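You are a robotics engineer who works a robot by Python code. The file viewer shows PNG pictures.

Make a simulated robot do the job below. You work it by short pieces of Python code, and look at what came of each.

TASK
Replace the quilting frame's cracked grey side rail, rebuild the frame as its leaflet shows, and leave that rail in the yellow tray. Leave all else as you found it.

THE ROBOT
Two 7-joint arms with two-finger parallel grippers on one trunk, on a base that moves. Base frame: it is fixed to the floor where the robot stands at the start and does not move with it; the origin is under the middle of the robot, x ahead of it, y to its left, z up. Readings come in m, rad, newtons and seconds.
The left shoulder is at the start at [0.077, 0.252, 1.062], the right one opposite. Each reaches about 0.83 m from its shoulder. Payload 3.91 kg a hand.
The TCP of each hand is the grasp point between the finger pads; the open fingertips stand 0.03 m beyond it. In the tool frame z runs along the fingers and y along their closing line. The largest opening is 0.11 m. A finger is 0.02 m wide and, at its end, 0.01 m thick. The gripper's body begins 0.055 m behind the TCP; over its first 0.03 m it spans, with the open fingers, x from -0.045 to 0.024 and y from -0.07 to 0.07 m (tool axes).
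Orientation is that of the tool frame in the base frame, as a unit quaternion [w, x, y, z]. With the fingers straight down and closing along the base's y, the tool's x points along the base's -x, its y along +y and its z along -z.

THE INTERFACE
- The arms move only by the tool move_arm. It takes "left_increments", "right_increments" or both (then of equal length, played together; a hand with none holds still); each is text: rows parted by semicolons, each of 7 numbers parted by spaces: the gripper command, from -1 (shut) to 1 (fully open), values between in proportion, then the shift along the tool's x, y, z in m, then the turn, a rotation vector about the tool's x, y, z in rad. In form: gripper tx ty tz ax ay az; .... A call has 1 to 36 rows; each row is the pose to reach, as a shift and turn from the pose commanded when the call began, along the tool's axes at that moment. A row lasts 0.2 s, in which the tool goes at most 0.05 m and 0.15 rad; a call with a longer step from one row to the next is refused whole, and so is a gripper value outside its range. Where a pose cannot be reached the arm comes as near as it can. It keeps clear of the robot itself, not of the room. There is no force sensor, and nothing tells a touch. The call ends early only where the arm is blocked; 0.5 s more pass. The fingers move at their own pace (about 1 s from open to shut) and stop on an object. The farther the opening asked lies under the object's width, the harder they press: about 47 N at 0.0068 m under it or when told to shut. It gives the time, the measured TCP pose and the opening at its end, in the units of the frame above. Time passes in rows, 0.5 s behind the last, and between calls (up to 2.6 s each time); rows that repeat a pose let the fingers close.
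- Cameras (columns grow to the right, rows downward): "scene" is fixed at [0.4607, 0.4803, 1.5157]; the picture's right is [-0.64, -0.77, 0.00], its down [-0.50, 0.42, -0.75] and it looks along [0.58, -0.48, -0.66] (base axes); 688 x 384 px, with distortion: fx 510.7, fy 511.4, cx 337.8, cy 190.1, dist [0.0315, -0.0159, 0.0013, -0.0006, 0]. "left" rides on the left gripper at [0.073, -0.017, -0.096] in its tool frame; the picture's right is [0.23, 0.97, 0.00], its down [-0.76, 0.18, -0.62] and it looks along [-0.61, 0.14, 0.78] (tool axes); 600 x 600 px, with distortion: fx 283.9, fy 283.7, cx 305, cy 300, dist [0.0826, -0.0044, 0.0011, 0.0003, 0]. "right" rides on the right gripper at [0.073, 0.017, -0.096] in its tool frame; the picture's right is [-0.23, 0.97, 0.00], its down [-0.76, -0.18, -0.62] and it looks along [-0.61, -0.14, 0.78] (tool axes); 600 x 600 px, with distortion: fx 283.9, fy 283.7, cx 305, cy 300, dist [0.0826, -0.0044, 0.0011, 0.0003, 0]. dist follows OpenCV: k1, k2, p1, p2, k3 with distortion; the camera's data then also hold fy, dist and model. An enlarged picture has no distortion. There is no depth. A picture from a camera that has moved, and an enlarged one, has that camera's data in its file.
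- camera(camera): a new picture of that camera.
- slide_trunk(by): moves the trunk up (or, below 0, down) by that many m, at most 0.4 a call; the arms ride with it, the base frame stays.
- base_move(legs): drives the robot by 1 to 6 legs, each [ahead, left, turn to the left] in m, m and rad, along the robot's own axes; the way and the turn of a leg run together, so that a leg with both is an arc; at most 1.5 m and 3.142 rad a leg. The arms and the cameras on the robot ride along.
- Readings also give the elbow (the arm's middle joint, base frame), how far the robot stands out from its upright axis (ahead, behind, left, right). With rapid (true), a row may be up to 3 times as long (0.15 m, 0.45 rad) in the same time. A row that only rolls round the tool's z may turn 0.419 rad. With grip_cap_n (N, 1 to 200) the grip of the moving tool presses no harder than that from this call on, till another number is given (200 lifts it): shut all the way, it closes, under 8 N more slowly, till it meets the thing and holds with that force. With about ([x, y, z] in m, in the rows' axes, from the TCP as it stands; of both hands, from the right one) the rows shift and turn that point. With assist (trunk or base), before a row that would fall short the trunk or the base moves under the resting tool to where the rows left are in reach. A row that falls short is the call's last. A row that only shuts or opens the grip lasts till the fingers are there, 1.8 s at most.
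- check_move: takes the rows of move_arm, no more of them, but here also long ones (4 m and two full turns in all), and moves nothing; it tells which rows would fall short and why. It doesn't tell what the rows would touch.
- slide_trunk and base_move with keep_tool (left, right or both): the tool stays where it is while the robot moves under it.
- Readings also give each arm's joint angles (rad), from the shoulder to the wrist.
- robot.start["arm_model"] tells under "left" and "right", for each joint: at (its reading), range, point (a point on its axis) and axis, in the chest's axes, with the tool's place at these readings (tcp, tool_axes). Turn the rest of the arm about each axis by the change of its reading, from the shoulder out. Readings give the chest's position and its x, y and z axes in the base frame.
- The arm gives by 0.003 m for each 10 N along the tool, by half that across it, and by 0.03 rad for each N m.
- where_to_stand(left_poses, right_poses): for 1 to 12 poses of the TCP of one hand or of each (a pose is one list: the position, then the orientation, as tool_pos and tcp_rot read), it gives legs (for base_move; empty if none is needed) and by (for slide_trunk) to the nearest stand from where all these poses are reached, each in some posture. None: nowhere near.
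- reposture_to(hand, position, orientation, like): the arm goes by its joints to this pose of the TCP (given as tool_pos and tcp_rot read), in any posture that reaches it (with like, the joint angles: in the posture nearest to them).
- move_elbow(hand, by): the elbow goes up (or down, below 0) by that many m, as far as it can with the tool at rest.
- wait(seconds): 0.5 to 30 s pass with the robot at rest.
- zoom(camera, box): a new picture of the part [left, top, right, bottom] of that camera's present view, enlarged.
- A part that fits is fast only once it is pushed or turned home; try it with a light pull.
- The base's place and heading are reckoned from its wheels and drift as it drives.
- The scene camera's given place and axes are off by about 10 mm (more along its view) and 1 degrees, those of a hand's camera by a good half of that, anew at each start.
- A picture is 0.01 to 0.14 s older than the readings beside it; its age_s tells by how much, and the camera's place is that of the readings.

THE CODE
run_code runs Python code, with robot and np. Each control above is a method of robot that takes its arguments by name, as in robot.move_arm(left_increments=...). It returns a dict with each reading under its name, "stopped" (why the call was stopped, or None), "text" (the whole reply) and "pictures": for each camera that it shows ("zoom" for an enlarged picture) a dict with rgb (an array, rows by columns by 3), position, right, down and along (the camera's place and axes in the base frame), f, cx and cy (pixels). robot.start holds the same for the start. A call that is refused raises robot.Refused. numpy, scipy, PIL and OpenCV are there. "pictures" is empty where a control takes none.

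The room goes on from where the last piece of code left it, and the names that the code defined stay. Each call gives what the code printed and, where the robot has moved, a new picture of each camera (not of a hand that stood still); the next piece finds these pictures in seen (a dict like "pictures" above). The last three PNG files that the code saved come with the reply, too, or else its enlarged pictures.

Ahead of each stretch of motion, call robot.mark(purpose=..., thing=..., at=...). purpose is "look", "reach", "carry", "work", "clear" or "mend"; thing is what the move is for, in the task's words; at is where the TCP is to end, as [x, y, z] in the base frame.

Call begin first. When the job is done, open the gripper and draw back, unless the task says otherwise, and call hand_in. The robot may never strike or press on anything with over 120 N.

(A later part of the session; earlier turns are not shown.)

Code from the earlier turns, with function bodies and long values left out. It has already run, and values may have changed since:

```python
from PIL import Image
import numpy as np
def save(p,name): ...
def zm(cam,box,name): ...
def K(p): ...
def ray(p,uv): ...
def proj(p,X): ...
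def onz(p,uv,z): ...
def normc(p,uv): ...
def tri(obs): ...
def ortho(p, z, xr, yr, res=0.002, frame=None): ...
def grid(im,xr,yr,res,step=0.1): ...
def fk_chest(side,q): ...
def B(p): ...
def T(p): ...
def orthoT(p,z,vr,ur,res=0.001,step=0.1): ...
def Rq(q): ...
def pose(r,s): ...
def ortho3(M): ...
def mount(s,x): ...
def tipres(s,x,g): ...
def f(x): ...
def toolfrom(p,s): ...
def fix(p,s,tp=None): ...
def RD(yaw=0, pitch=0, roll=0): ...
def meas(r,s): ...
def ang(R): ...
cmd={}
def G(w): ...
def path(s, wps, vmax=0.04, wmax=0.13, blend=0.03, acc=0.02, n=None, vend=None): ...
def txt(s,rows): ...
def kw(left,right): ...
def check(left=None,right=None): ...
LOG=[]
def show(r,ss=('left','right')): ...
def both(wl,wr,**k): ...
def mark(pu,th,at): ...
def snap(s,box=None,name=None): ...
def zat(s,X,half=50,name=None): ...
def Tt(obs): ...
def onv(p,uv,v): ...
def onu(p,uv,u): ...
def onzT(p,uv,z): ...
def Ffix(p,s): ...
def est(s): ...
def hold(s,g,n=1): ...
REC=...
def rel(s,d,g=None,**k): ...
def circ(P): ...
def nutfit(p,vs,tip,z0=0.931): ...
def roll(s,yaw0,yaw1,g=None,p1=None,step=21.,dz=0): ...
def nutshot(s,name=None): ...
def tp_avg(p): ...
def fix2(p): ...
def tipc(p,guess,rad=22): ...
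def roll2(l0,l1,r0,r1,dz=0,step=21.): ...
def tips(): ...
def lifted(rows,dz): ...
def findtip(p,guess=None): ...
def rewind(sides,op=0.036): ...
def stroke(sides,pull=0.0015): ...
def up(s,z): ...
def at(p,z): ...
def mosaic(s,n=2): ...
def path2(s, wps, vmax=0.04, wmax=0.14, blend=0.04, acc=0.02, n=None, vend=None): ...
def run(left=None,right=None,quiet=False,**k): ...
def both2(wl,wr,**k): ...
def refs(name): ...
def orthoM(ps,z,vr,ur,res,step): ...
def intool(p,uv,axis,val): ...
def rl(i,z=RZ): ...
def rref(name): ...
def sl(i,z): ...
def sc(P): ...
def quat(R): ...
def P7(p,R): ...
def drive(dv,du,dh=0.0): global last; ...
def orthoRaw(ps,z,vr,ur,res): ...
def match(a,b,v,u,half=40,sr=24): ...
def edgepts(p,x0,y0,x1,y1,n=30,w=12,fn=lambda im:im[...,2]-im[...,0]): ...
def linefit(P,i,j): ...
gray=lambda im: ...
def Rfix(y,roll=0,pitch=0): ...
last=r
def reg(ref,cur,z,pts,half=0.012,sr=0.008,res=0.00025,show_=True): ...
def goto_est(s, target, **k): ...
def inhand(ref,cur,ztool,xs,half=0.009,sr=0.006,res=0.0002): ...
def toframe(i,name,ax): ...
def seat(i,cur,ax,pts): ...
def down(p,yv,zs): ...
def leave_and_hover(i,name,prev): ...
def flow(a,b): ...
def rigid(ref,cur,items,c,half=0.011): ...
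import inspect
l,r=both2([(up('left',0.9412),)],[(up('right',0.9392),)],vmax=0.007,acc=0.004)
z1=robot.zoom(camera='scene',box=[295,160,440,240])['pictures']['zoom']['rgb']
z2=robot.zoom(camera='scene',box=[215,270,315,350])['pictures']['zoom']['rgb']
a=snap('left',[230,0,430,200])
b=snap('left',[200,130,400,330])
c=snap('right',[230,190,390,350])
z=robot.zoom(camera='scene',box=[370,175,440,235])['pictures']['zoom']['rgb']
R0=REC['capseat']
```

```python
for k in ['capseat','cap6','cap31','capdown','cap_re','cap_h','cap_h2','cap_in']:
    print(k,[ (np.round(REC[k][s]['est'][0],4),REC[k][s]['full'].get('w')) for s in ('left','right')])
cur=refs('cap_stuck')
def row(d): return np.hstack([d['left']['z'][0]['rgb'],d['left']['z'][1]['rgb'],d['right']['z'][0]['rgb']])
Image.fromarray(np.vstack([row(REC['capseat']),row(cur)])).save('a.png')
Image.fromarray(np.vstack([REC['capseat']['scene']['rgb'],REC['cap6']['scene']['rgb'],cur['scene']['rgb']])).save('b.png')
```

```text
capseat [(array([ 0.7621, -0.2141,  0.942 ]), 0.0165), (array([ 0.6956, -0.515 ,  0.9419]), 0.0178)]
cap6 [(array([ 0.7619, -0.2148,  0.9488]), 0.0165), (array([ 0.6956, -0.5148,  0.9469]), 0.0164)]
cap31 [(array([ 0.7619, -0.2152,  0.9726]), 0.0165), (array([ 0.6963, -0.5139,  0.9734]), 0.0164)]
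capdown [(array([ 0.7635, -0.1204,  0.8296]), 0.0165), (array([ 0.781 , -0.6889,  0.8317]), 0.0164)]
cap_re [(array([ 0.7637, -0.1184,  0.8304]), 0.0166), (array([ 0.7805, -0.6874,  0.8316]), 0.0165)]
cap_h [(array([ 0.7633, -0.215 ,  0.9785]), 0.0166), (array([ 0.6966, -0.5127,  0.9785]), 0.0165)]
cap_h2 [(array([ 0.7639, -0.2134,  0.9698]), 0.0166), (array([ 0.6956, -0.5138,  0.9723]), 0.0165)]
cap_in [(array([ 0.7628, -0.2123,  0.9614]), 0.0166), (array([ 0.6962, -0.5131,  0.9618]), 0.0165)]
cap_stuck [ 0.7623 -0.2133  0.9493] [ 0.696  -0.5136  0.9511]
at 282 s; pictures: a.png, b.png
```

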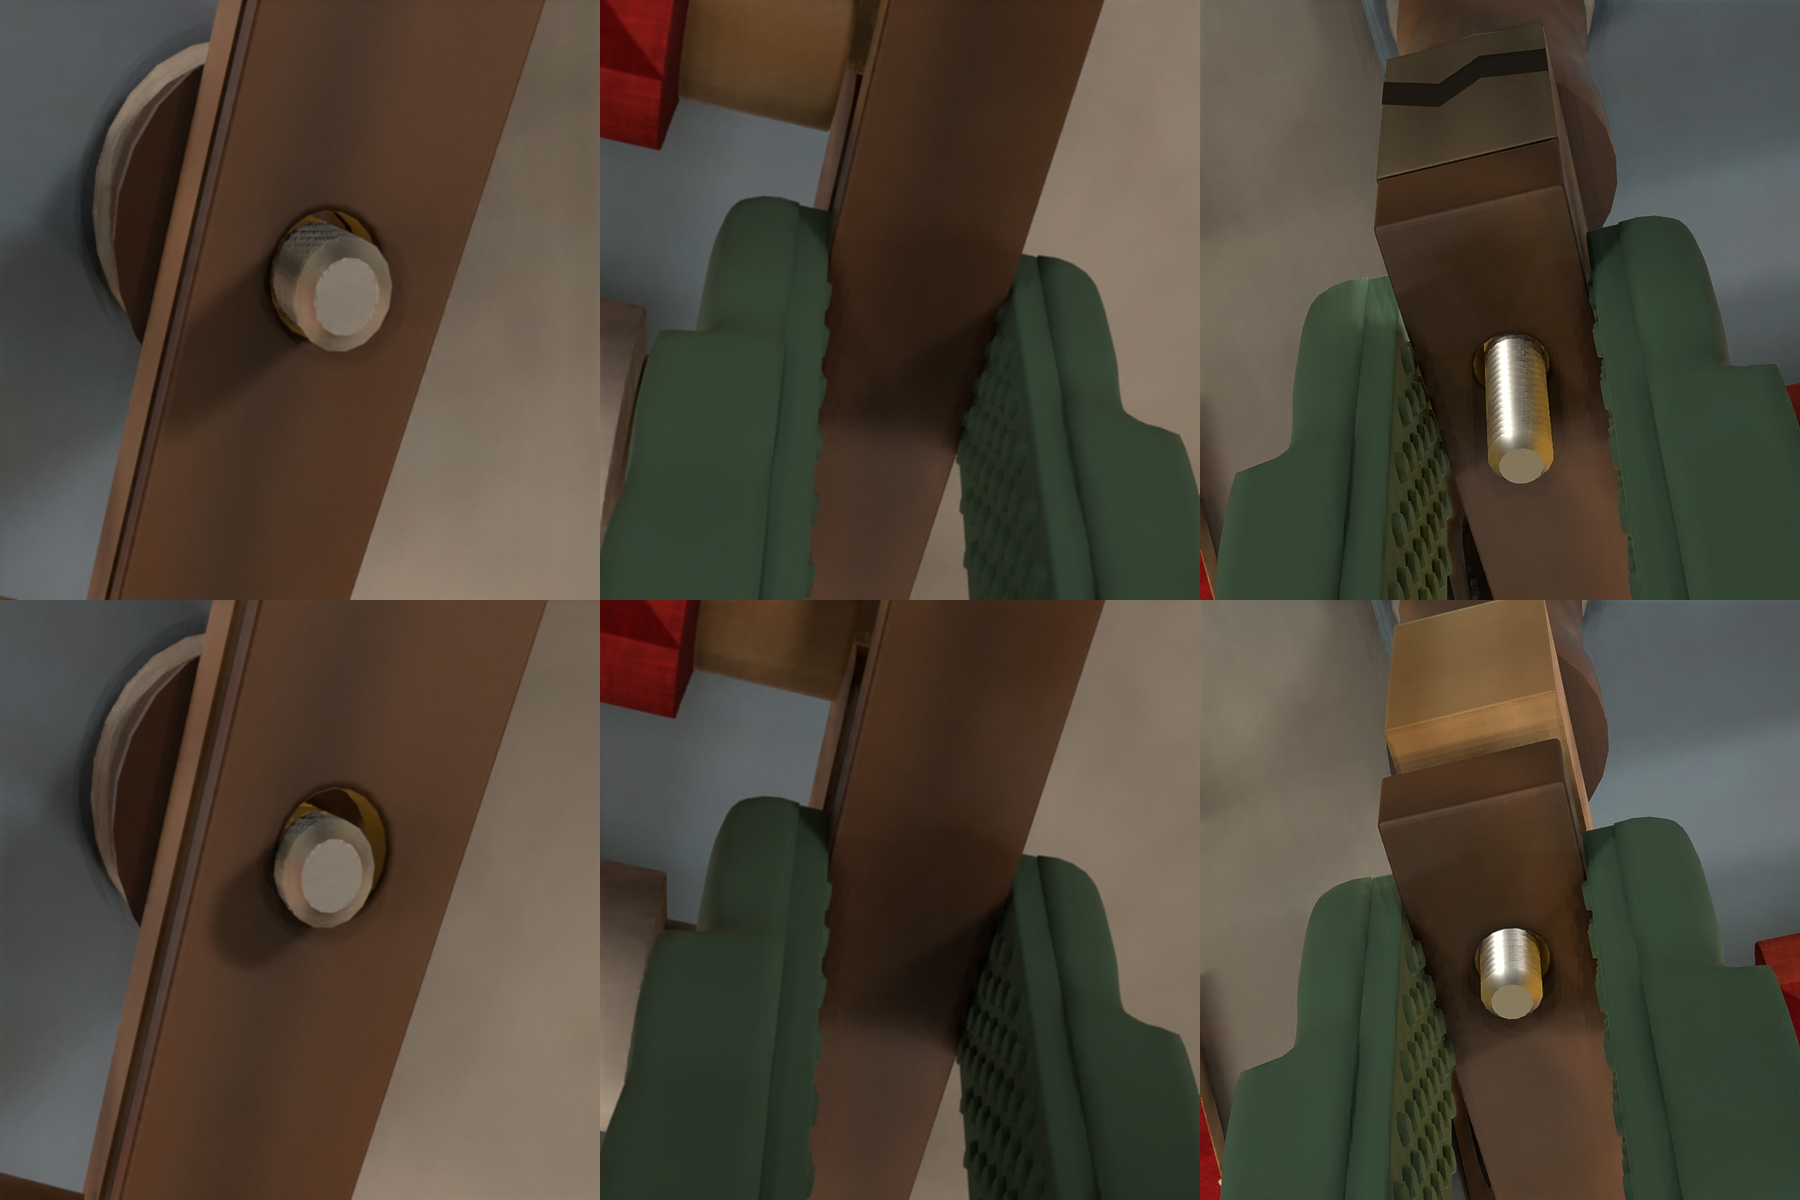

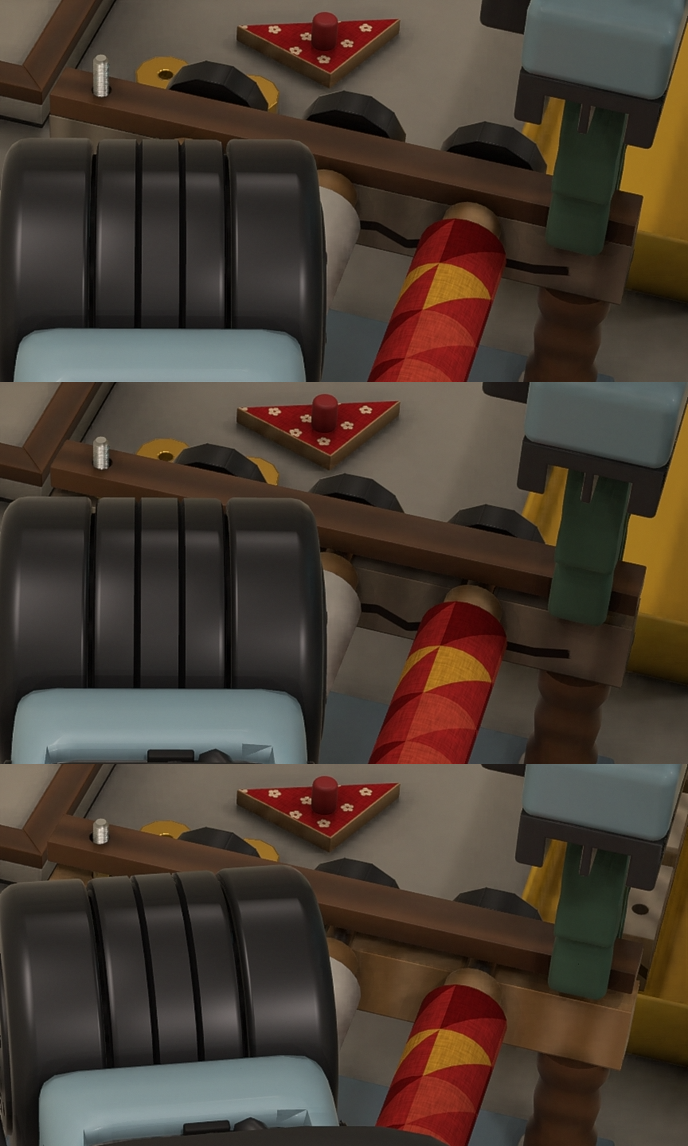

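```python
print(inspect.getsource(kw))
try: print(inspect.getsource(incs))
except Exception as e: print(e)
print(last['stopped'],[k for k in last.keys()])
for x in LOG[-6:]: print(x['t'],T(np.array(x['left_tool_pos'])),T(np.array(x['right_tool_pos'])),x['stopped'],x['text'][:60].replace('\n',' | '))
r=robot.check_move(left_increments='-1 0 0 0 0 0 0',right_increments='-1 0 0 0 0 0 0');print(r['text'])
print(robot.camera(camera='left')['text'])
```

```text
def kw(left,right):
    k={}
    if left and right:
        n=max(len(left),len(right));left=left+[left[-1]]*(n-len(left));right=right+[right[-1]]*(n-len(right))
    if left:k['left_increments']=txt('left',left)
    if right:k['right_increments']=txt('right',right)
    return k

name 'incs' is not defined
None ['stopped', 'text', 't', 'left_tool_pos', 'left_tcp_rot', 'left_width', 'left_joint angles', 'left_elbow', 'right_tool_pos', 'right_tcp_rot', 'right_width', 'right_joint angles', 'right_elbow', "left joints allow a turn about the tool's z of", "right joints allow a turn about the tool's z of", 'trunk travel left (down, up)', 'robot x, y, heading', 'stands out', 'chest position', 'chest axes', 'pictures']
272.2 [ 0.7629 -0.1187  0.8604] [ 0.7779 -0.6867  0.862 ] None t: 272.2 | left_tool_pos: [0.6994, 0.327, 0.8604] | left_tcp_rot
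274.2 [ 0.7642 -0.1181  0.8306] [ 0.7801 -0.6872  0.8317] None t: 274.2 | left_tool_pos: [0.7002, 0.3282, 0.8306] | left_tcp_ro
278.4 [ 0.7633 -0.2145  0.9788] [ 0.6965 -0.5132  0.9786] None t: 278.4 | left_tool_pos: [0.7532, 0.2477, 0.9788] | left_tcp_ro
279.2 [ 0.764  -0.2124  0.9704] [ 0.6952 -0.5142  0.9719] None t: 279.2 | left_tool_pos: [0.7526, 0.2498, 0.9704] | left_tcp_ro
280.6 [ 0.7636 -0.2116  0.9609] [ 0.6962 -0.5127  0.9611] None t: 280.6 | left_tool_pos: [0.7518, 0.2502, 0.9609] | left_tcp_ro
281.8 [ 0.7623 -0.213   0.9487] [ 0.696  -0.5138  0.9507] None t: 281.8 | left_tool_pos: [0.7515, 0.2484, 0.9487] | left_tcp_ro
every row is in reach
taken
at 282 s; pictures: scene
```

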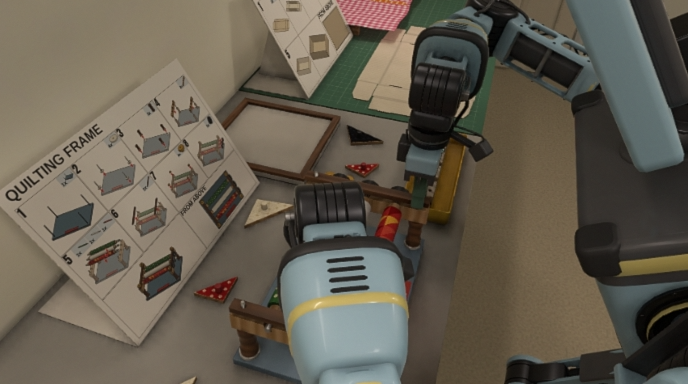

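```python
r=robot.wait(seconds=0.5);print(r['t']);
for s in ('left','right'): print(s,meas(r,s)[0],cmd[s][0])
ts=np.array([x['t'] for x in LOG]);print(np.round(np.diff(ts),1)[-60:])
```

```text
282.3
left [ 0.7623 -0.213   0.9487] [ 0.7628 -0.213   0.9412]
right [ 0.696  -0.5138  0.9507] [ 0.6974 -0.5139  0.9392]
[4.5 1.9 1.3 4.2 1.5 0.5 4.4 1.7 1.1 4.1 1.4 0.6 2.5 1.5 1.  1.9 3.4 1.7
 0.5 3.4 6.6 1.8 3.7 5.6 1.1 3.3 1.5 1.4 1.6 0.7 1.1 4.4 1.8 4.2 1.3 0.9
 1.  1.1 4.3 1.6 4.4 1.2 0.9 1.1 1.  1.2 1.3 0.6 4.5 1.6 4.6 1.3 1.1 0.7
 4.7 2.  4.2 0.8 1.4 1.2]
at 282 s; pictures: scene
```

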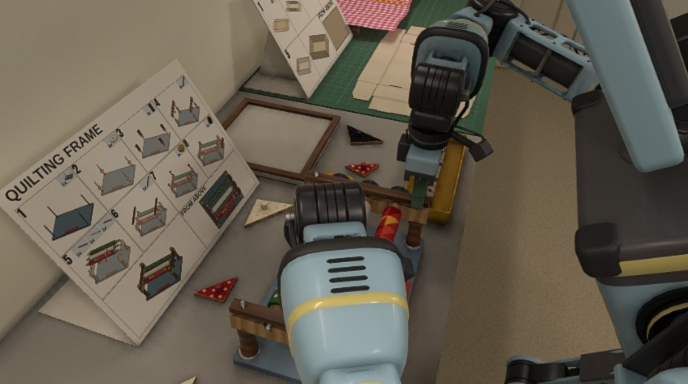

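```python
for x in LOG[-8:]: print(x['t'],x['chest position'],x['chest axes'][0],x['trunk travel left (down, up)'],x['left_joint angles'],x['right_joint angles'])
print(robot.start['arm_model']['left'].keys())
for s in ('left','right'):
    m=robot.start['arm_model'][s]
    print(s,[ (j['range']) for j in m['joints']] if 'joints' in m else m)
```

```text
266.8 [0.524, -0.1625, 1.0753] [0.7097, 0.4618, -0.532] [-0.327, 0.187] [2.232, 0.442, -1.525, 1.909, 1.686, -1.627, -0.091] [2.485, 1.101, -1.484, 1.934, -1.264, 1.885, -2.264]
267.5 [0.524, -0.1625, 1.0753] [0.7098, 0.4618, -0.5319] [-0.327, 0.187] [2.234, 0.443, -1.524, 1.911, 1.688, -1.628, -0.091] [2.485, 1.101, -1.484, 1.934, -1.264, 1.885, -2.264]
272.2 [0.5238, -0.1631, 1.0737] [0.7091, 0.4614, -0.5333] [-0.327, 0.187] [2.189, 1.091, -1.674, 1.981, 1.573, -1.51, 0.901] [2.238, 0.897, -1.735, 1.901, -1.534, 1.473, -0.586]
274.2 [0.5242, -0.1625, 1.072] [0.7086, 0.4611, -0.5341] [-0.327, 0.187] [2.129, 1.084, -1.693, 1.969, 1.518, -1.456, 0.899] [2.204, 0.885, -1.782, 1.885, -1.574, 1.41, -0.59]
278.4 [0.5234, -0.1631, 1.0774] [0.7105, 0.4623, -0.5306] [-0.327, 0.187] [2.37, 0.836, -1.56, 1.936, 1.789, -1.689, 1.126] [2.356, 0.496, -1.494, 2.018, -1.307, 1.653, -1.607]
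279.2 [0.5234, -0.1633, 1.0774] [0.7104, 0.4623, -0.5306] [-0.327, 0.187] [2.356, 0.841, -1.564, 1.941, 1.775, -1.679, 1.122] [2.344, 0.503, -1.501, 2.028, -1.321, 1.644, -1.604]
280.6 [0.5235, -0.1631, 1.0774] [0.7104, 0.4623, -0.5307] [-0.327, 0.187] [2.342, 0.845, -1.569, 1.951, 1.761, -1.667, 1.127] [2.327, 0.503, -1.511, 2.039, -1.344, 1.632, -1.6]
281.8 [0.5218, -0.1644, 1.0738] [0.7099, 0.4622, -0.5314] [-0.327, 0.187] [2.34, 0.85, -1.595, 1.958, 1.747, -1.637, 1.124] [2.332, 0.504, -1.541, 2.04, -1.353, 1.606, -1.606]
dict_keys(['at', 'range', 'point', 'axis', 'slides', 'tcp', 'tool_axes'])
left {'at': [2.19091, 0.67056, -1.11945, 1.91009, 1.7928, -2.0101, 1.29992], 'range': [[-1.15192, 2.96706], [-0.40143, 2.56563], [-2.56563, 2.56563], [0.03491, 2.51327], [-2.86234, 2.86234], [-2.00713, 2.00713], [-3.00197, 3.00197]], 'point': [[0.02, 0.182, 0.0], [0.02, 0.252, 0.0], [0.0837, 0.314, 0.0455], [0.2383, 0.4376, 0.1719], [0.2561, 0.3625, 0.2397], [0.2515, 0.1804, 0.342], [0.2808, 0.1803, 0.2955]], 'axis': [[0.0, -1.0, 0.0], [-0.5811, 0.0, 0.8138], [-0.6376, -0.6214, -0.4553], [0.7435, -0.3418, -0.5748], [0.0222, 0.8716, -0.4896], [-0.8157, -0.2674, -0.513], [-0.5326, 0.0011, 0.8464]], 'slides': [False, False, False, False, False, False, False], 'tcp': [0.3527, 0.1802, 0.1812], 'tool_axes': [[-0.8464, 0.0002, -0.5326], [0.0008, 1.0, -0.0008], [0.5326, -0.0011, -0.8464]]}
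right {'at': [2.42409, 0.57439, -1.25594, 1.64619, -1.26414, 2.00992, -1.96158], 'range': [[-1.15192, 2.96706], [-0.40143, 2.56563], [-2.56563, 2.56563], [0.03491, 2.51327], [-2.86234, 2.86234], [-2.00713, 2.00713], [-3.00197, 3.00197]], 'point': [[0.02, -0.182, 0.0], [0.02, -0.252, 0.0], [0.0751, -0.3063, 0.0632], [0.2069, -0.4089, 0.2283], [0.23, -0.3411, 0.302], [0.2435, -0.1663, 0.4155], [0.2728, -0.1662, 0.369]], 'axis': [[0.0, -1.0, 0.0], [0.7535, 0.0, -0.6575], [0.5519, -0.5434, 0.6325], [-0.8271, -0.2599, 0.4984], [0.0646, 0.8369, 0.5436], [-0.782, 0.3808, -0.4935], [0.5337, 0.0001, -0.8457]], 'slides': [False, False, False, False, False, False, False], 'tcp': [0.3449, -0.1662, 0.2549], 'tool_axes': [[-0.8457, -0.0001, -0.5337], [-0.0001, 1.0, 0.0], [0.5337, 0.0001, -0.8457]]}
at 282 s; pictures: none, as the robot has not moved
```

```python
for x in LOG[-26:]: print(x['t'],np.round(x['chest position'],4),x['chest axes'][0][2],T(np.array(x['left_tool_pos'])),T(np.array(x['right_tool_pos'])),x['left_joint angles'][:4],x['right_joint angles'][:4])
r=robot.check_move(left_increments='-1 0 0 0.01 0 0 0;-1 0 0 0.02 0 0 0',right_increments='-1 0 0 0.01 0 0 0;-1 0 0 0.02 0 0 0');print(r['text'])
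for x in LOG:
    if not x['text'].startswith('t:') or 'short' in x['text']: print(x['t'],x['text'][:300])
```

```text
233.1 [ 0.5237 -0.1616  1.0736] -0.533 [ 0.844  -0.3686  0.9413] [ 0.7263 -0.7617  1.0417] [2.213, 0.318, -1.482, 1.436] [2.466, 1.1, -1.454, 1.934]
234.0 [ 0.5237 -0.1616  1.0736] -0.5329 [ 0.8451 -0.3676  0.9342] [ 0.7263 -0.7616  1.0418] [2.201, 0.321, -1.487, 1.44] [2.466, 1.1, -1.454, 1.934]
235.0 [ 0.5234 -0.1617  1.0737] -0.5326 [ 0.8445 -0.3687  0.9291] [ 0.726  -0.7616  1.0419] [2.189, 0.323, -1.487, 1.445] [2.466, 1.1, -1.454, 1.934]
236.1 [ 0.5236 -0.1616  1.0736] -0.5329 [ 0.8447 -0.368   0.929 ] [ 0.7262 -0.7617  1.0418] [2.19, 0.326, -1.485, 1.449] [2.466, 1.1, -1.454, 1.934]
240.4 [ 0.5238 -0.1624  1.072 ] -0.5345 [0.7939 0.1024 0.875 ] [ 0.7262 -0.7617  1.0419] [2.124, 1.3, -1.548, 1.489] [2.48, 1.098, -1.463, 1.932]
242.0 [ 0.5238 -0.1624  1.072 ] -0.5345 [0.7928 0.1044 0.843 ] [ 0.7262 -0.7617  1.0418] [2.058, 1.302, -1.56, 1.484] [2.48, 1.098, -1.463, 1.932]
246.4 [ 0.5244 -0.1616  1.0745] -0.5324 [ 0.7895 -0.3672  0.9486] [ 0.7263 -0.7617  1.0418] [2.253, 0.393, -1.503, 1.682] [2.487, 1.101, -1.482, 1.934]
247.6 [ 0.5247 -0.1629  1.0715] -0.5349 [ 0.7897 -0.3671  0.9405] [ 0.7263 -0.7617  1.0419] [2.258, 0.396, -1.524, 1.688] [2.494, 1.1, -1.478, 1.93]
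248.5 [ 0.5245 -0.163   1.0715] -0.5347 [ 0.7887 -0.3671  0.9349] [ 0.7262 -0.7616  1.0418] [2.246, 0.401, -1.524, 1.695] [2.494, 1.1, -1.478, 1.93]
249.6 [ 0.5236 -0.1621  1.0714] -0.534 [ 0.7885 -0.3671  0.9345] [ 0.726  -0.7618  1.0417] [2.243, 0.401, -1.524, 1.696] [2.494, 1.1, -1.478, 1.932]
250.6 [ 0.5247 -0.161   1.0713] -0.5348 [ 0.7884 -0.3669  0.9347] [ 0.7264 -0.7616  1.0416] [2.244, 0.403, -1.52, 1.696] [2.494, 1.1, -1.478, 1.93]
251.8 [ 0.5248 -0.1609  1.0713] -0.5349 [ 0.7897 -0.3658  0.9328] [ 0.7265 -0.7615  1.0415] [2.243, 0.405, -1.522, 1.696] [2.494, 1.1, -1.478, 1.93]
253.1 [ 0.5263 -0.1615  1.0699] -0.5363 [ 0.7882 -0.3657  0.9263] [ 0.7263 -0.7617  1.0416] [2.251, 0.401, -1.546, 1.7] [2.498, 1.098, -1.477, 1.929]
253.7 [ 0.5262 -0.1614  1.07  ] -0.5363 [ 0.7885 -0.3659  0.9284] [ 0.7264 -0.7614  1.0415] [2.251, 0.407, -1.541, 1.705] [2.498, 1.098, -1.477, 1.929]
258.2 [ 0.5256 -0.162   1.0729] -0.5339 [0.8069 0.1526 0.8744] [ 0.7264 -0.7615  1.0415] [2.129, 1.264, -1.557, 1.276] [2.491, 1.1, -1.48, 1.932]
259.8 [ 0.5256 -0.162   1.0729] -0.5339 [0.8053 0.1508 0.8417] [ 0.7264 -0.7615  1.0415] [2.059, 1.269, -1.564, 1.286] [2.491, 1.1, -1.48, 1.932]
264.4 [ 0.524  -0.1625  1.0753] -0.532 [ 0.7357 -0.3669  0.9494] [ 0.7264 -0.7614  1.0414] [2.271, 0.44, -1.503, 1.89] [2.485, 1.101, -1.484, 1.936]
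265.7 [ 0.5241 -0.1625  1.0753] -0.532 [ 0.7352 -0.3675  0.9366] [ 0.7265 -0.7614  1.0414] [2.251, 0.44, -1.515, 1.901] [2.485, 1.101, -1.484, 1.934]
266.8 [ 0.524  -0.1625  1.0753] -0.532 [ 0.7349 -0.3669  0.9264] [ 0.7264 -0.7614  1.0415] [2.232, 0.442, -1.525, 1.909] [2.485, 1.101, -1.484, 1.934]
267.5 [ 0.524  -0.1625  1.0753] -0.5319 [ 0.7343 -0.3665  0.9288] [ 0.7264 -0.7615  1.0415] [2.234, 0.443, -1.524, 1.911] [2.485, 1.101, -1.484, 1.934]
272.2 [ 0.5238 -0.1631  1.0737] -0.5333 [ 0.7629 -0.1187  0.8604] [ 0.7779 -0.6867  0.862 ] [2.189, 1.091, -1.674, 1.981] [2.238, 0.897, -1.735, 1.901]
274.2 [ 0.5242 -0.1625  1.072 ] -0.5341 [ 0.7642 -0.1181  0.8306] [ 0.7801 -0.6872  0.8317] [2.129, 1.084, -1.693, 1.969] [2.204, 0.885, -1.782, 1.885]
278.4 [ 0.5234 -0.1631  1.0774] -0.5306 [ 0.7633 -0.2145  0.9788] [ 0.6965 -0.5132  0.9786] [2.37, 0.836, -1.56, 1.936] [2.356, 0.496, -1.494, 2.018]
279.2 [ 0.5234 -0.1633  1.0774] -0.5306 [ 0.764  -0.2124  0.9704] [ 0.6952 -0.5142  0.9719] [2.356, 0.841, -1.564, 1.941] [2.344, 0.503, -1.501, 2.028]
280.6 [ 0.5235 -0.1631  1.0774] -0.5307 [ 0.7636 -0.2116  0.9609] [ 0.6962 -0.5127  0.9611] [2.342, 0.845, -1.569, 1.951] [2.327, 0.503, -1.511, 2.039]
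281.8 [ 0.5218 -0.1644  1.0738] -0.5314 [ 0.7623 -0.213   0.9487] [ 0.696  -0.5138  0.9507] [2.34, 0.85, -1.595, 1.958] [2.332, 0.504, -1.541, 2.04]
every row is in reach
211.8 t: 211.8
left_tool_pos: [0.9081, 0.0128, 0.9936]
left_tcp_rot: [0.0, -0.292, 0.956, -0.003]
left_width: 0.0173
left_joint angles: [2.386, -0.182, -1.515, 1.168, 1.801, -1.67, 1.382]
left_elbow: [0.6725, 0.2079, 1.1457]
left hand out of reach, approached as far as the arm can: row 3 (row 3: the arm w
at 282 s; pictures: scene
```

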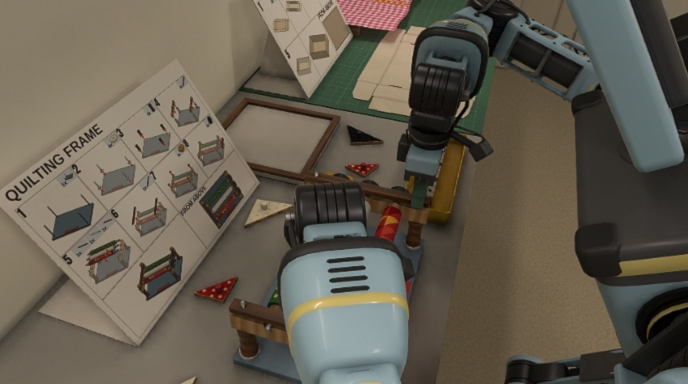

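```python
z1=robot.zoom(camera='scene',box=[300,160,340,190])['pictures']['zoom'];z2=robot.zoom(camera='scene',box=[222,287,262,317])['pictures']['zoom']
print(z1['rgb'].shape)
def br(im): return (255*(im/255.)**0.7).astype(np.uint8)
Image.fromarray(br(np.hstack([z1['rgb'],z2['rgb']]))).save('a.png')
a=snap('left',[330,65,385,120]);c=snap('right',[288,250,338,300])
Image.fromarray(br(np.hstack([a['rgb'],c['rgb']]))).save('b.png')
```

```text
(382, 688, 3)
at 282 s; pictures: a.png, b.png
```

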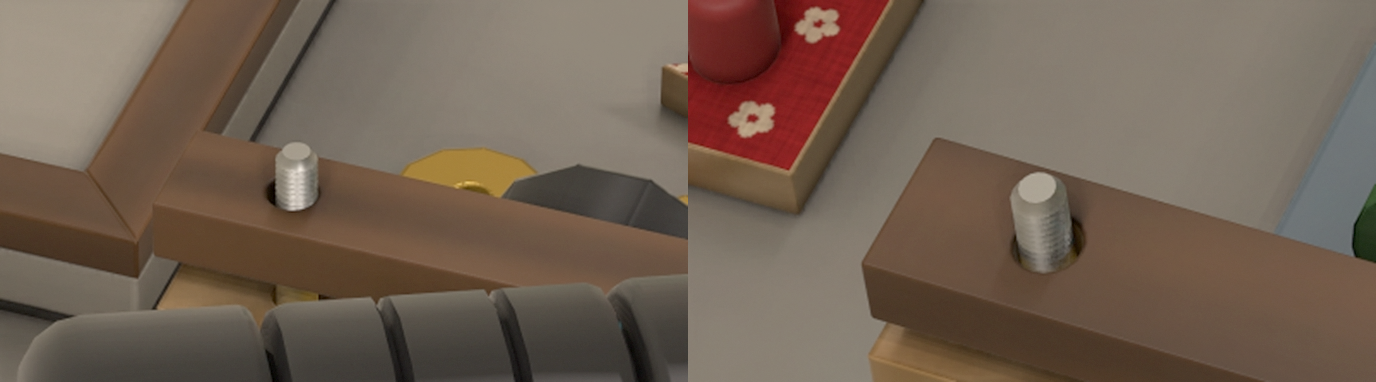

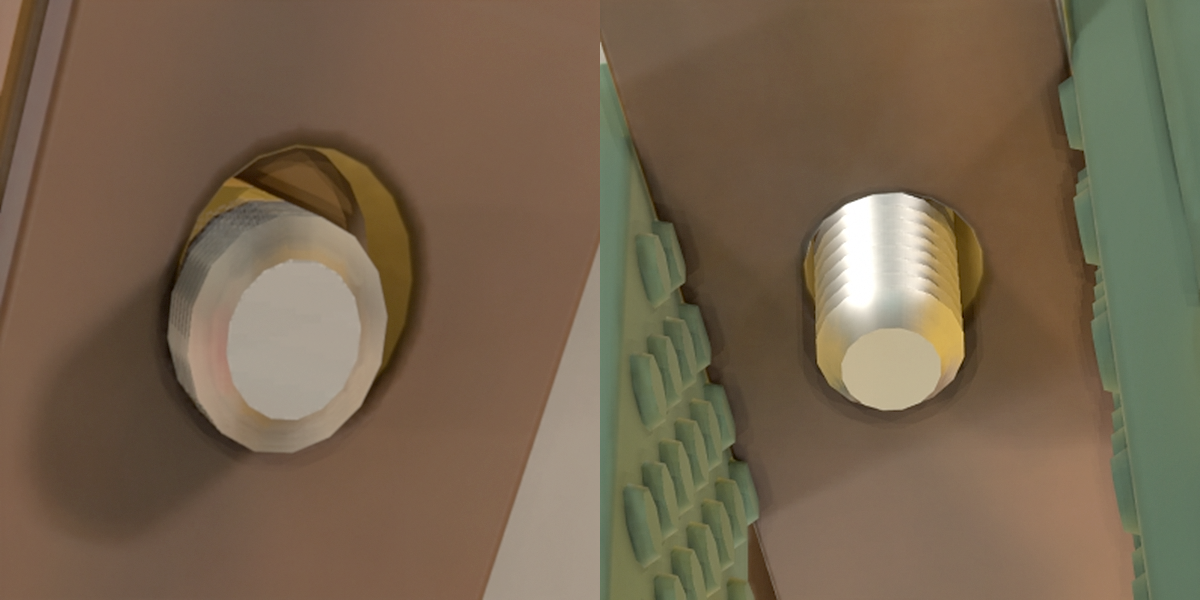

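```python
mark('mend','cap strips',at(cmd['left'][0],0.948))
pl=cmd['left'][0].copy();pr=cmd['right'][0].copy()
l=[(at(pl,0.945),RD(-0.45),-1),(at(pl,0.9478)+[0.0005,-0.0003,0],RD(-0.3),-1),(at(pl,0.9478)+[0.0011,-0.0007,0],RD(-0.15),-1)]
r=[(at(pr,0.944),RD(-0.3),-1),(at(pr,0.9480)+[-0.0005,-0.0001,0],RD(-0.1),-1),(at(pr,0.9480)+[-0.0011,-0.0003,0],RD(0.1),-1)]
run(left=l,right=r)
print(last['chest position'],est('left')[0],est('right')[0])
def capviews():
    z1=robot.zoom(camera='scene',box=[300,160,340,190])['pictures']['zoom'];z2=robot.zoom(camera='scene',box=[222,287,262,317])['pictures']['zoom']
    Image.fromarray(br(np.hstack([z1['rgb'],z2['rgb']]))).save('a.png')
    a=snap('left',[330,65,385,120]);c=snap('right',[288,250,338,300])
    Image.fromarray(br(np.hstack([a['rgb'],c['rgb']]))).save('b.png')
capviews()
```

```text
left t=283.2 pos [ 0.7635 -0.2146  0.9475] err mm [-0.4 -0.9 -0.3] ang [ 0.    0.   -0.18] w 0.0166 q [2.34, 0.848, -1.597, 1.958, 1.747, -1.639, 1.127]
 right t=283.2 pos [ 0.696  -0.5136  0.9509] err mm [-0.3  0.6  2.9] ang [-0.19  0.18 -0.55] w 0.0165 q [2.335, 0.503, -1.539, 2.044, -1.351, 1.607, -1.6]
[0.5239, -0.1626, 1.0738] [ 0.7637 -0.214   0.9477] [ 0.696  -0.5136  0.9518]
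at 283 s; pictures: scene, a.png, b.png
```

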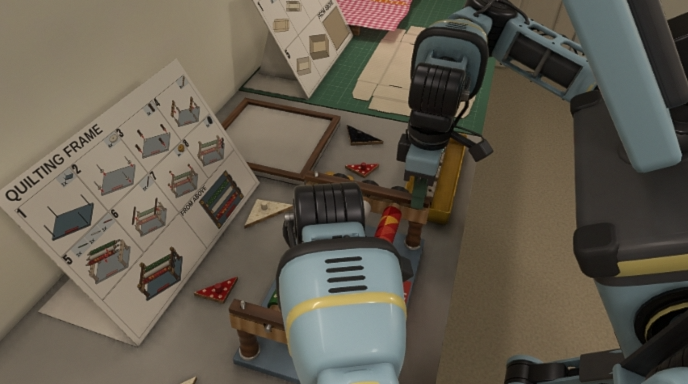

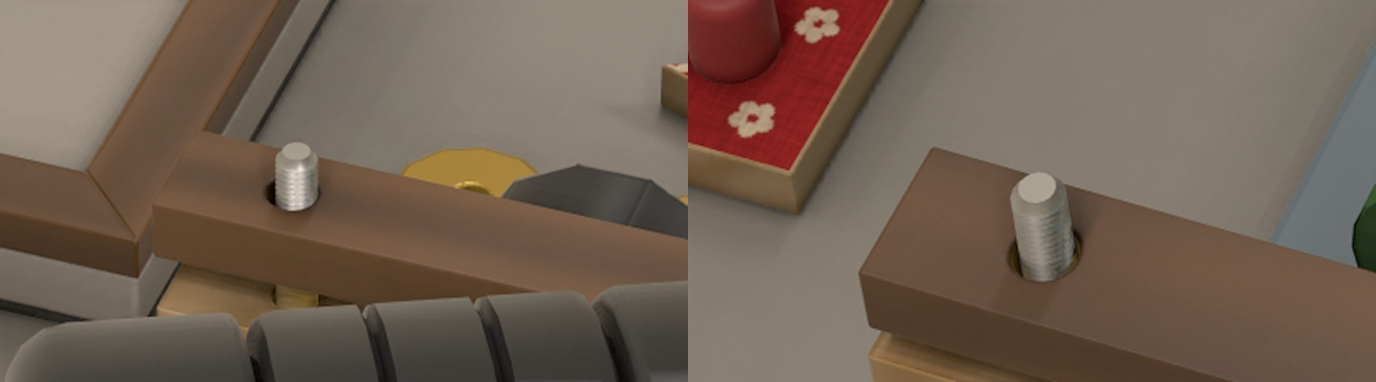

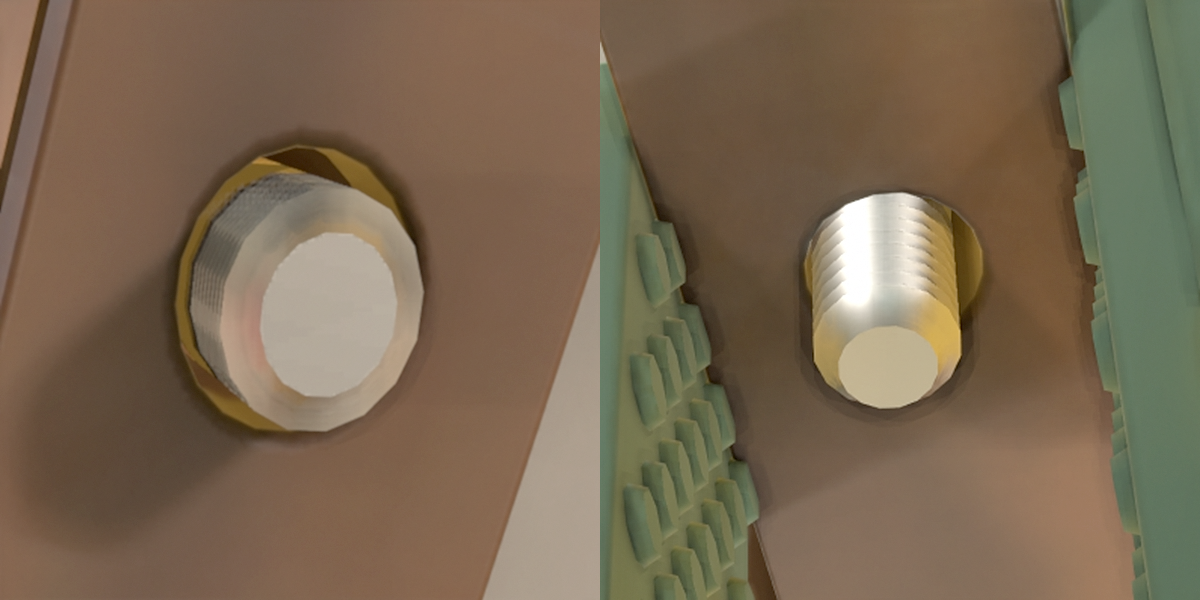

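```python
mark('carry','cap strips',at(cmd['left'][0],0.9425))
pl=cmd['left'][0].copy();pr=np.array([0.6954,-0.5149,0])
l=[(at(pl,z),RD(-0.15),-1) for z in (0.9478,0.9475,0.946,0.944,0.942,0.9412)]
r=[(at(pr,z),RD(0.35),-1) for z in (0.950,0.9495,0.947,0.944,0.941,0.9397)]
run(left=l,right=r)
print(last['chest position'],est('left')[0],est('right')[0])
capviews()
```

```text
left t=284.7 pos [ 0.7641 -0.2138  0.9465] err mm [ 0.3 -0.1  5.3] ang [-0.09 -0.69 -0.07] w 0.0166 q [2.335, 0.85, -1.595, 1.965, 1.733, -1.63, 1.131]
 right t=284.7 pos [ 0.6941 -0.5147  0.9449] err mm [-1.3  0.2  5.2] ang [ 0.05 -0.61 -0.07] w 0.0165 q [2.321, 0.51, -1.546, 2.065, -1.381, 1.595, -1.597]
[0.5234, -0.1629, 1.0741] [ 0.7637 -0.2137  0.9466] [ 0.6941 -0.5147  0.9452]
at 285 s; pictures: scene, right, a.png, b.png
```

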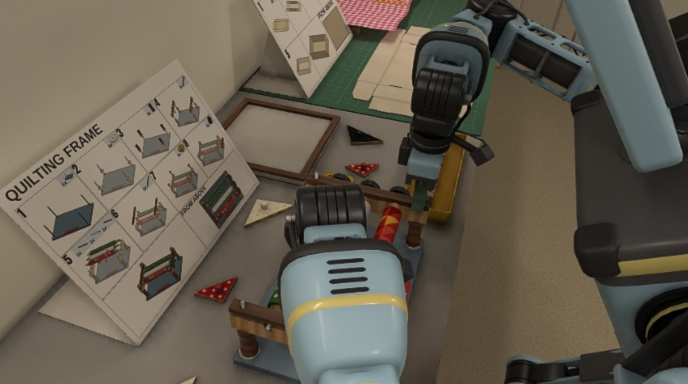

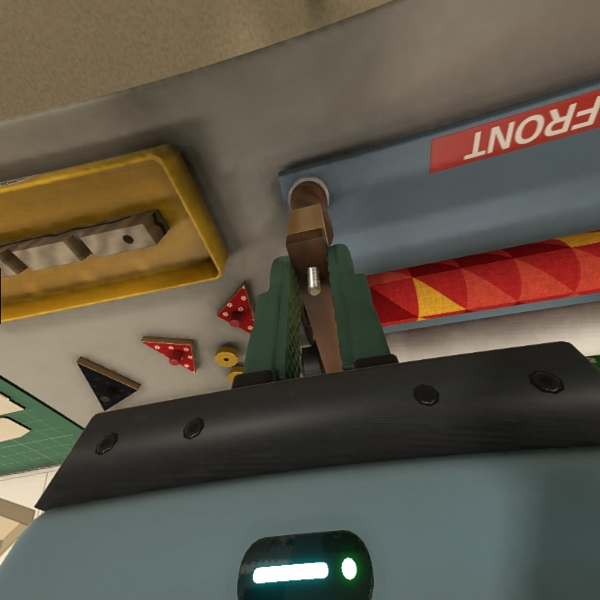

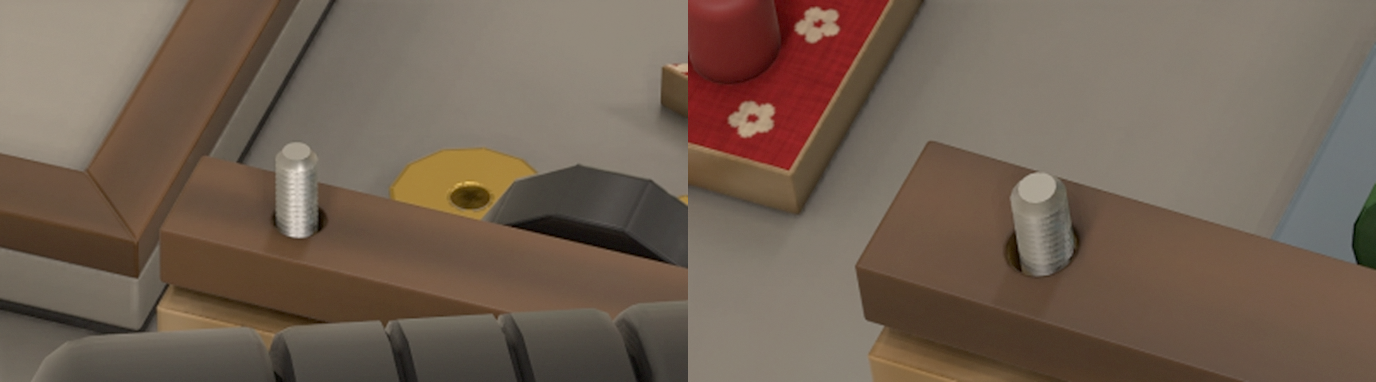

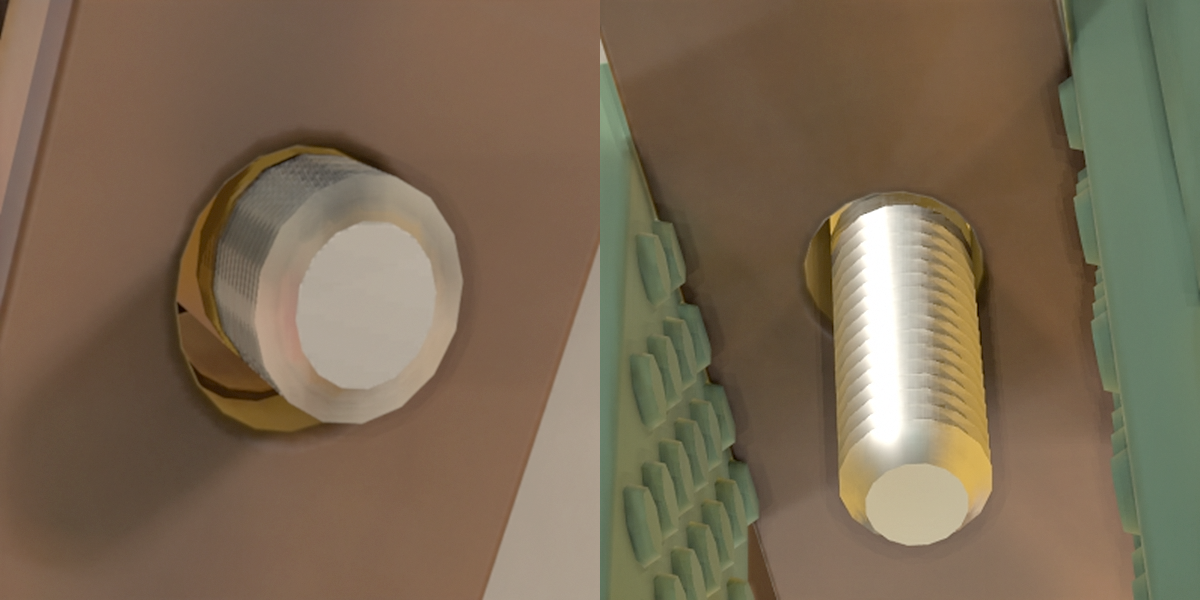

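```python
a=snap('left',[255,140,335,220]);b=snap('left',[235,205,315,285]);c=snap('right',[280,300,360,380])
Image.fromarray(br(np.hstack([a['rgb'],b['rgb'],c['rgb']]))).save('a.png')
z1=robot.zoom(camera='scene',box=[355,180,425,220])['pictures']['zoom'];z2=robot.zoom(camera='scene',box=[225,290,295,330])['pictures']['zoom'];z3=robot.zoom(camera='scene',box=[295,165,365,205])['pictures']['zoom'];z4=robot.zoom(camera='scene',box=[385,185,455,225])['pictures']['zoom']
Image.fromarray(br(np.vstack([np.hstack([z3['rgb'],z1['rgb']]),np.hstack([z2['rgb'],z4['rgb']])]))).save('b.png')
```

```text
at 285 s; pictures: a.png, b.png
```

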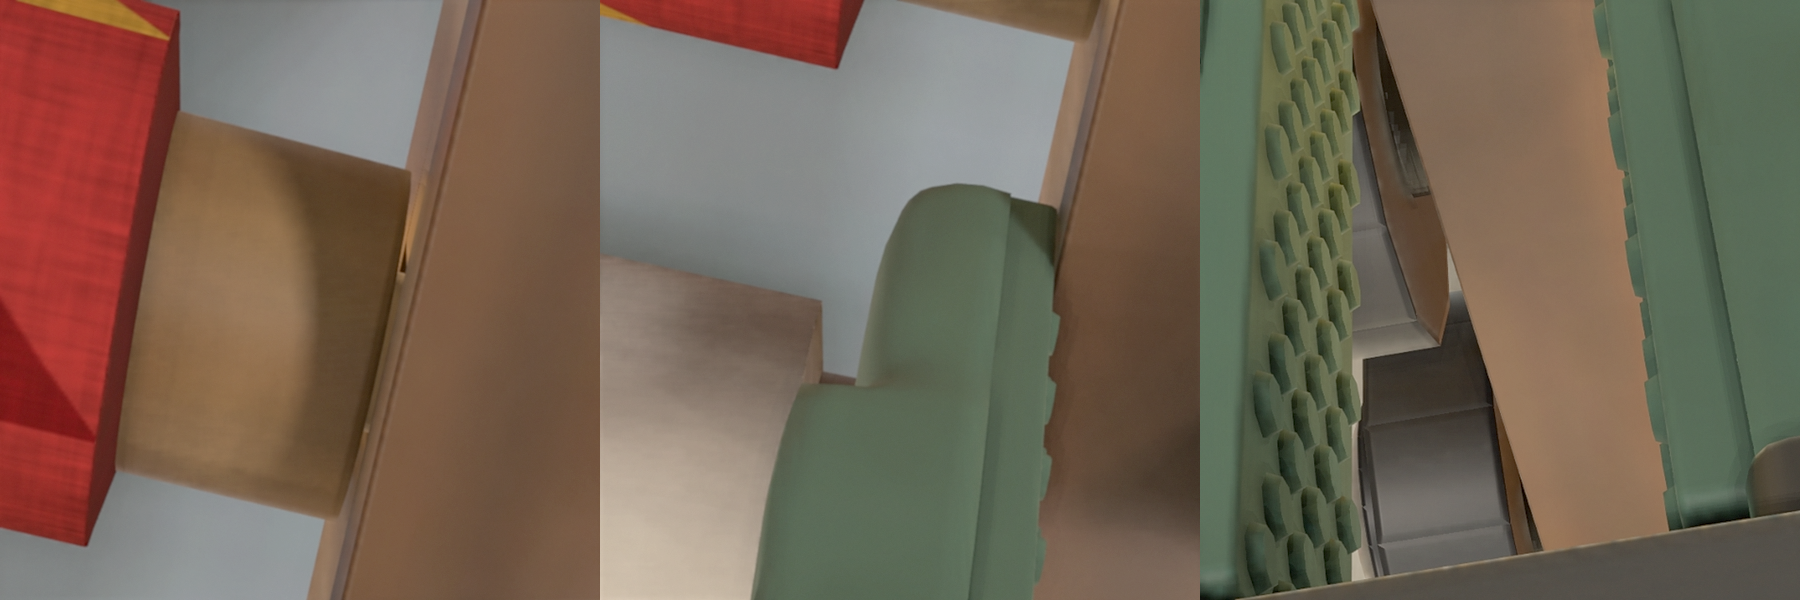

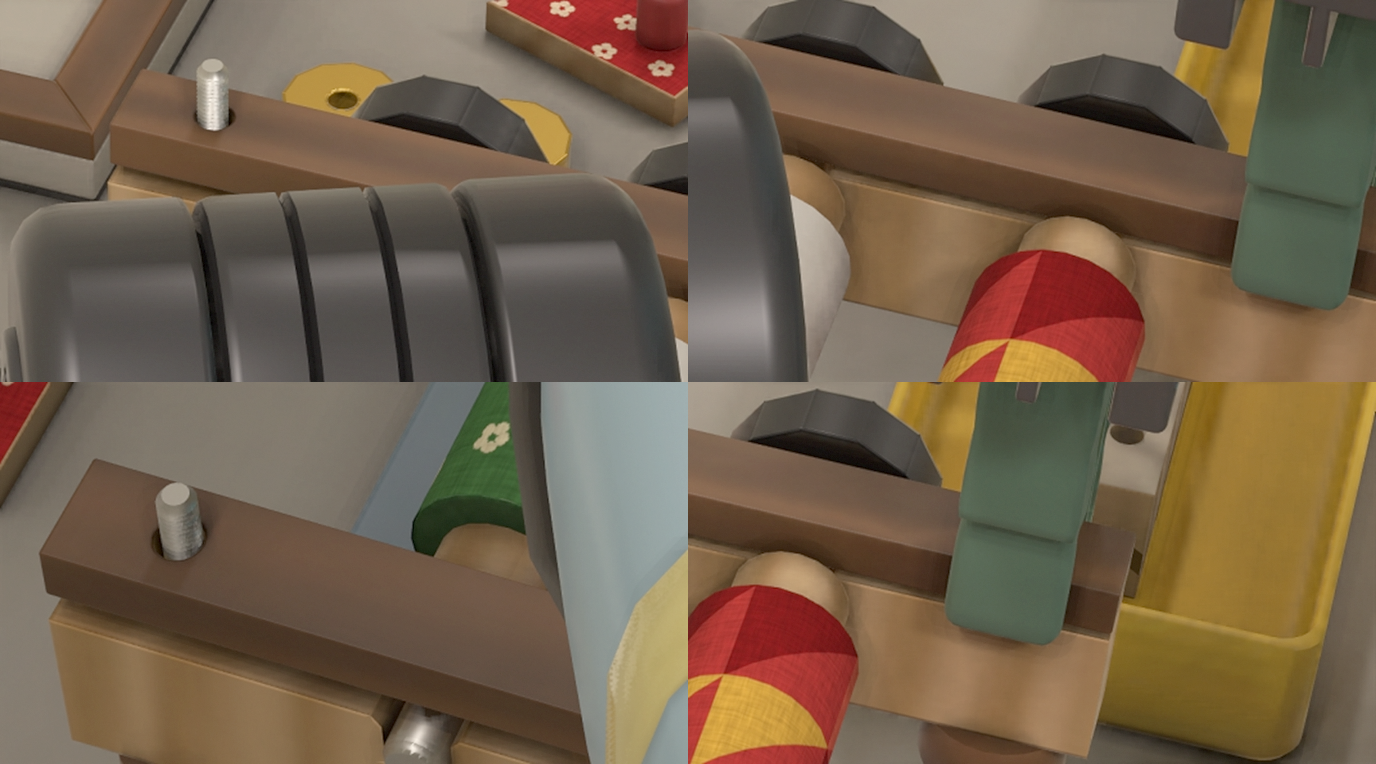

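```python
mark('mend','cap strips',at(cmd['left'][0],0.9425))
pl0=cmd['left'][0].copy();pl=pl0+[-0.0007,0.0016,0];pr0=cmd['right'][0].copy();pr=pr0+[0,0.0005,0]
l=[(at(pl0,0.9465),RD(-0.15),-1),(at(pl,0.948),RD(-0.05),-1),(at(pl,0.9475),RD(-0.05),-1)]+[(at(pl,z),RD(-0.05),-1) for z in (0.945,0.9425,0.9408)]
r=[(at(pr0,0.943),RD(0.35),-1),(at(pr,0.9445),RD(0.35),-1),(at(pr,0.944),RD(0.35),-1)]+[(at(pr,z),RD(0.35),-1) for z in (0.942,0.940,0.9385)]
run(left=l,right=r)
print(last['chest position'],est('left')[0],est('right')[0])
def capviews2():
    z1=robot.zoom(camera='scene',box=[355,180,425,220])['pictures']['zoom'];z2=robot.zoom(camera='scene',box=[225,290,295,330])['pictures']['zoom'];z3=robot.zoom(camera='scene',box=[295,165,365,205])['pictures']['zoom'];z4=robot.zoom(camera='scene',box=[385,185,455,225])['pictures']['zoom']
    Image.fromarray(br(np.vstack([np.hstack([z3['rgb'],z1['rgb']]),np.hstack([z2['rgb'],z4['rgb']])]))).save('a.png')
capviews2()
a=snap('left',[330,65,385,120]);c=snap('right',[288,250,338,300])
Image.fromarray(br(np.hstack([a['rgb'],c['rgb']]))).save('b.png')
```

```text
left t=286.2 pos [ 0.7635 -0.214   0.942 ] err mm [ 0.4 -1.9  1.2] ang [-0.14 -0.08 -0.18] w 0.0166 q [2.323, 0.853, -1.593, 1.965, 1.731, -1.628, 1.126]
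 right t=286.2 pos [ 0.6952 -0.515   0.944 ] err mm [-0.2 -0.6  5.5] ang [ 0.2  -0.54 -0.07] w 0.0165 q [2.318, 0.51, -1.545, 2.063, -1.384, 1.595, -1.599]
[0.524, -0.1629, 1.074] [ 0.7633 -0.2136  0.9425] [ 0.6954 -0.5144  0.9443]
at 286 s; pictures: scene, left, a.png, b.png
```

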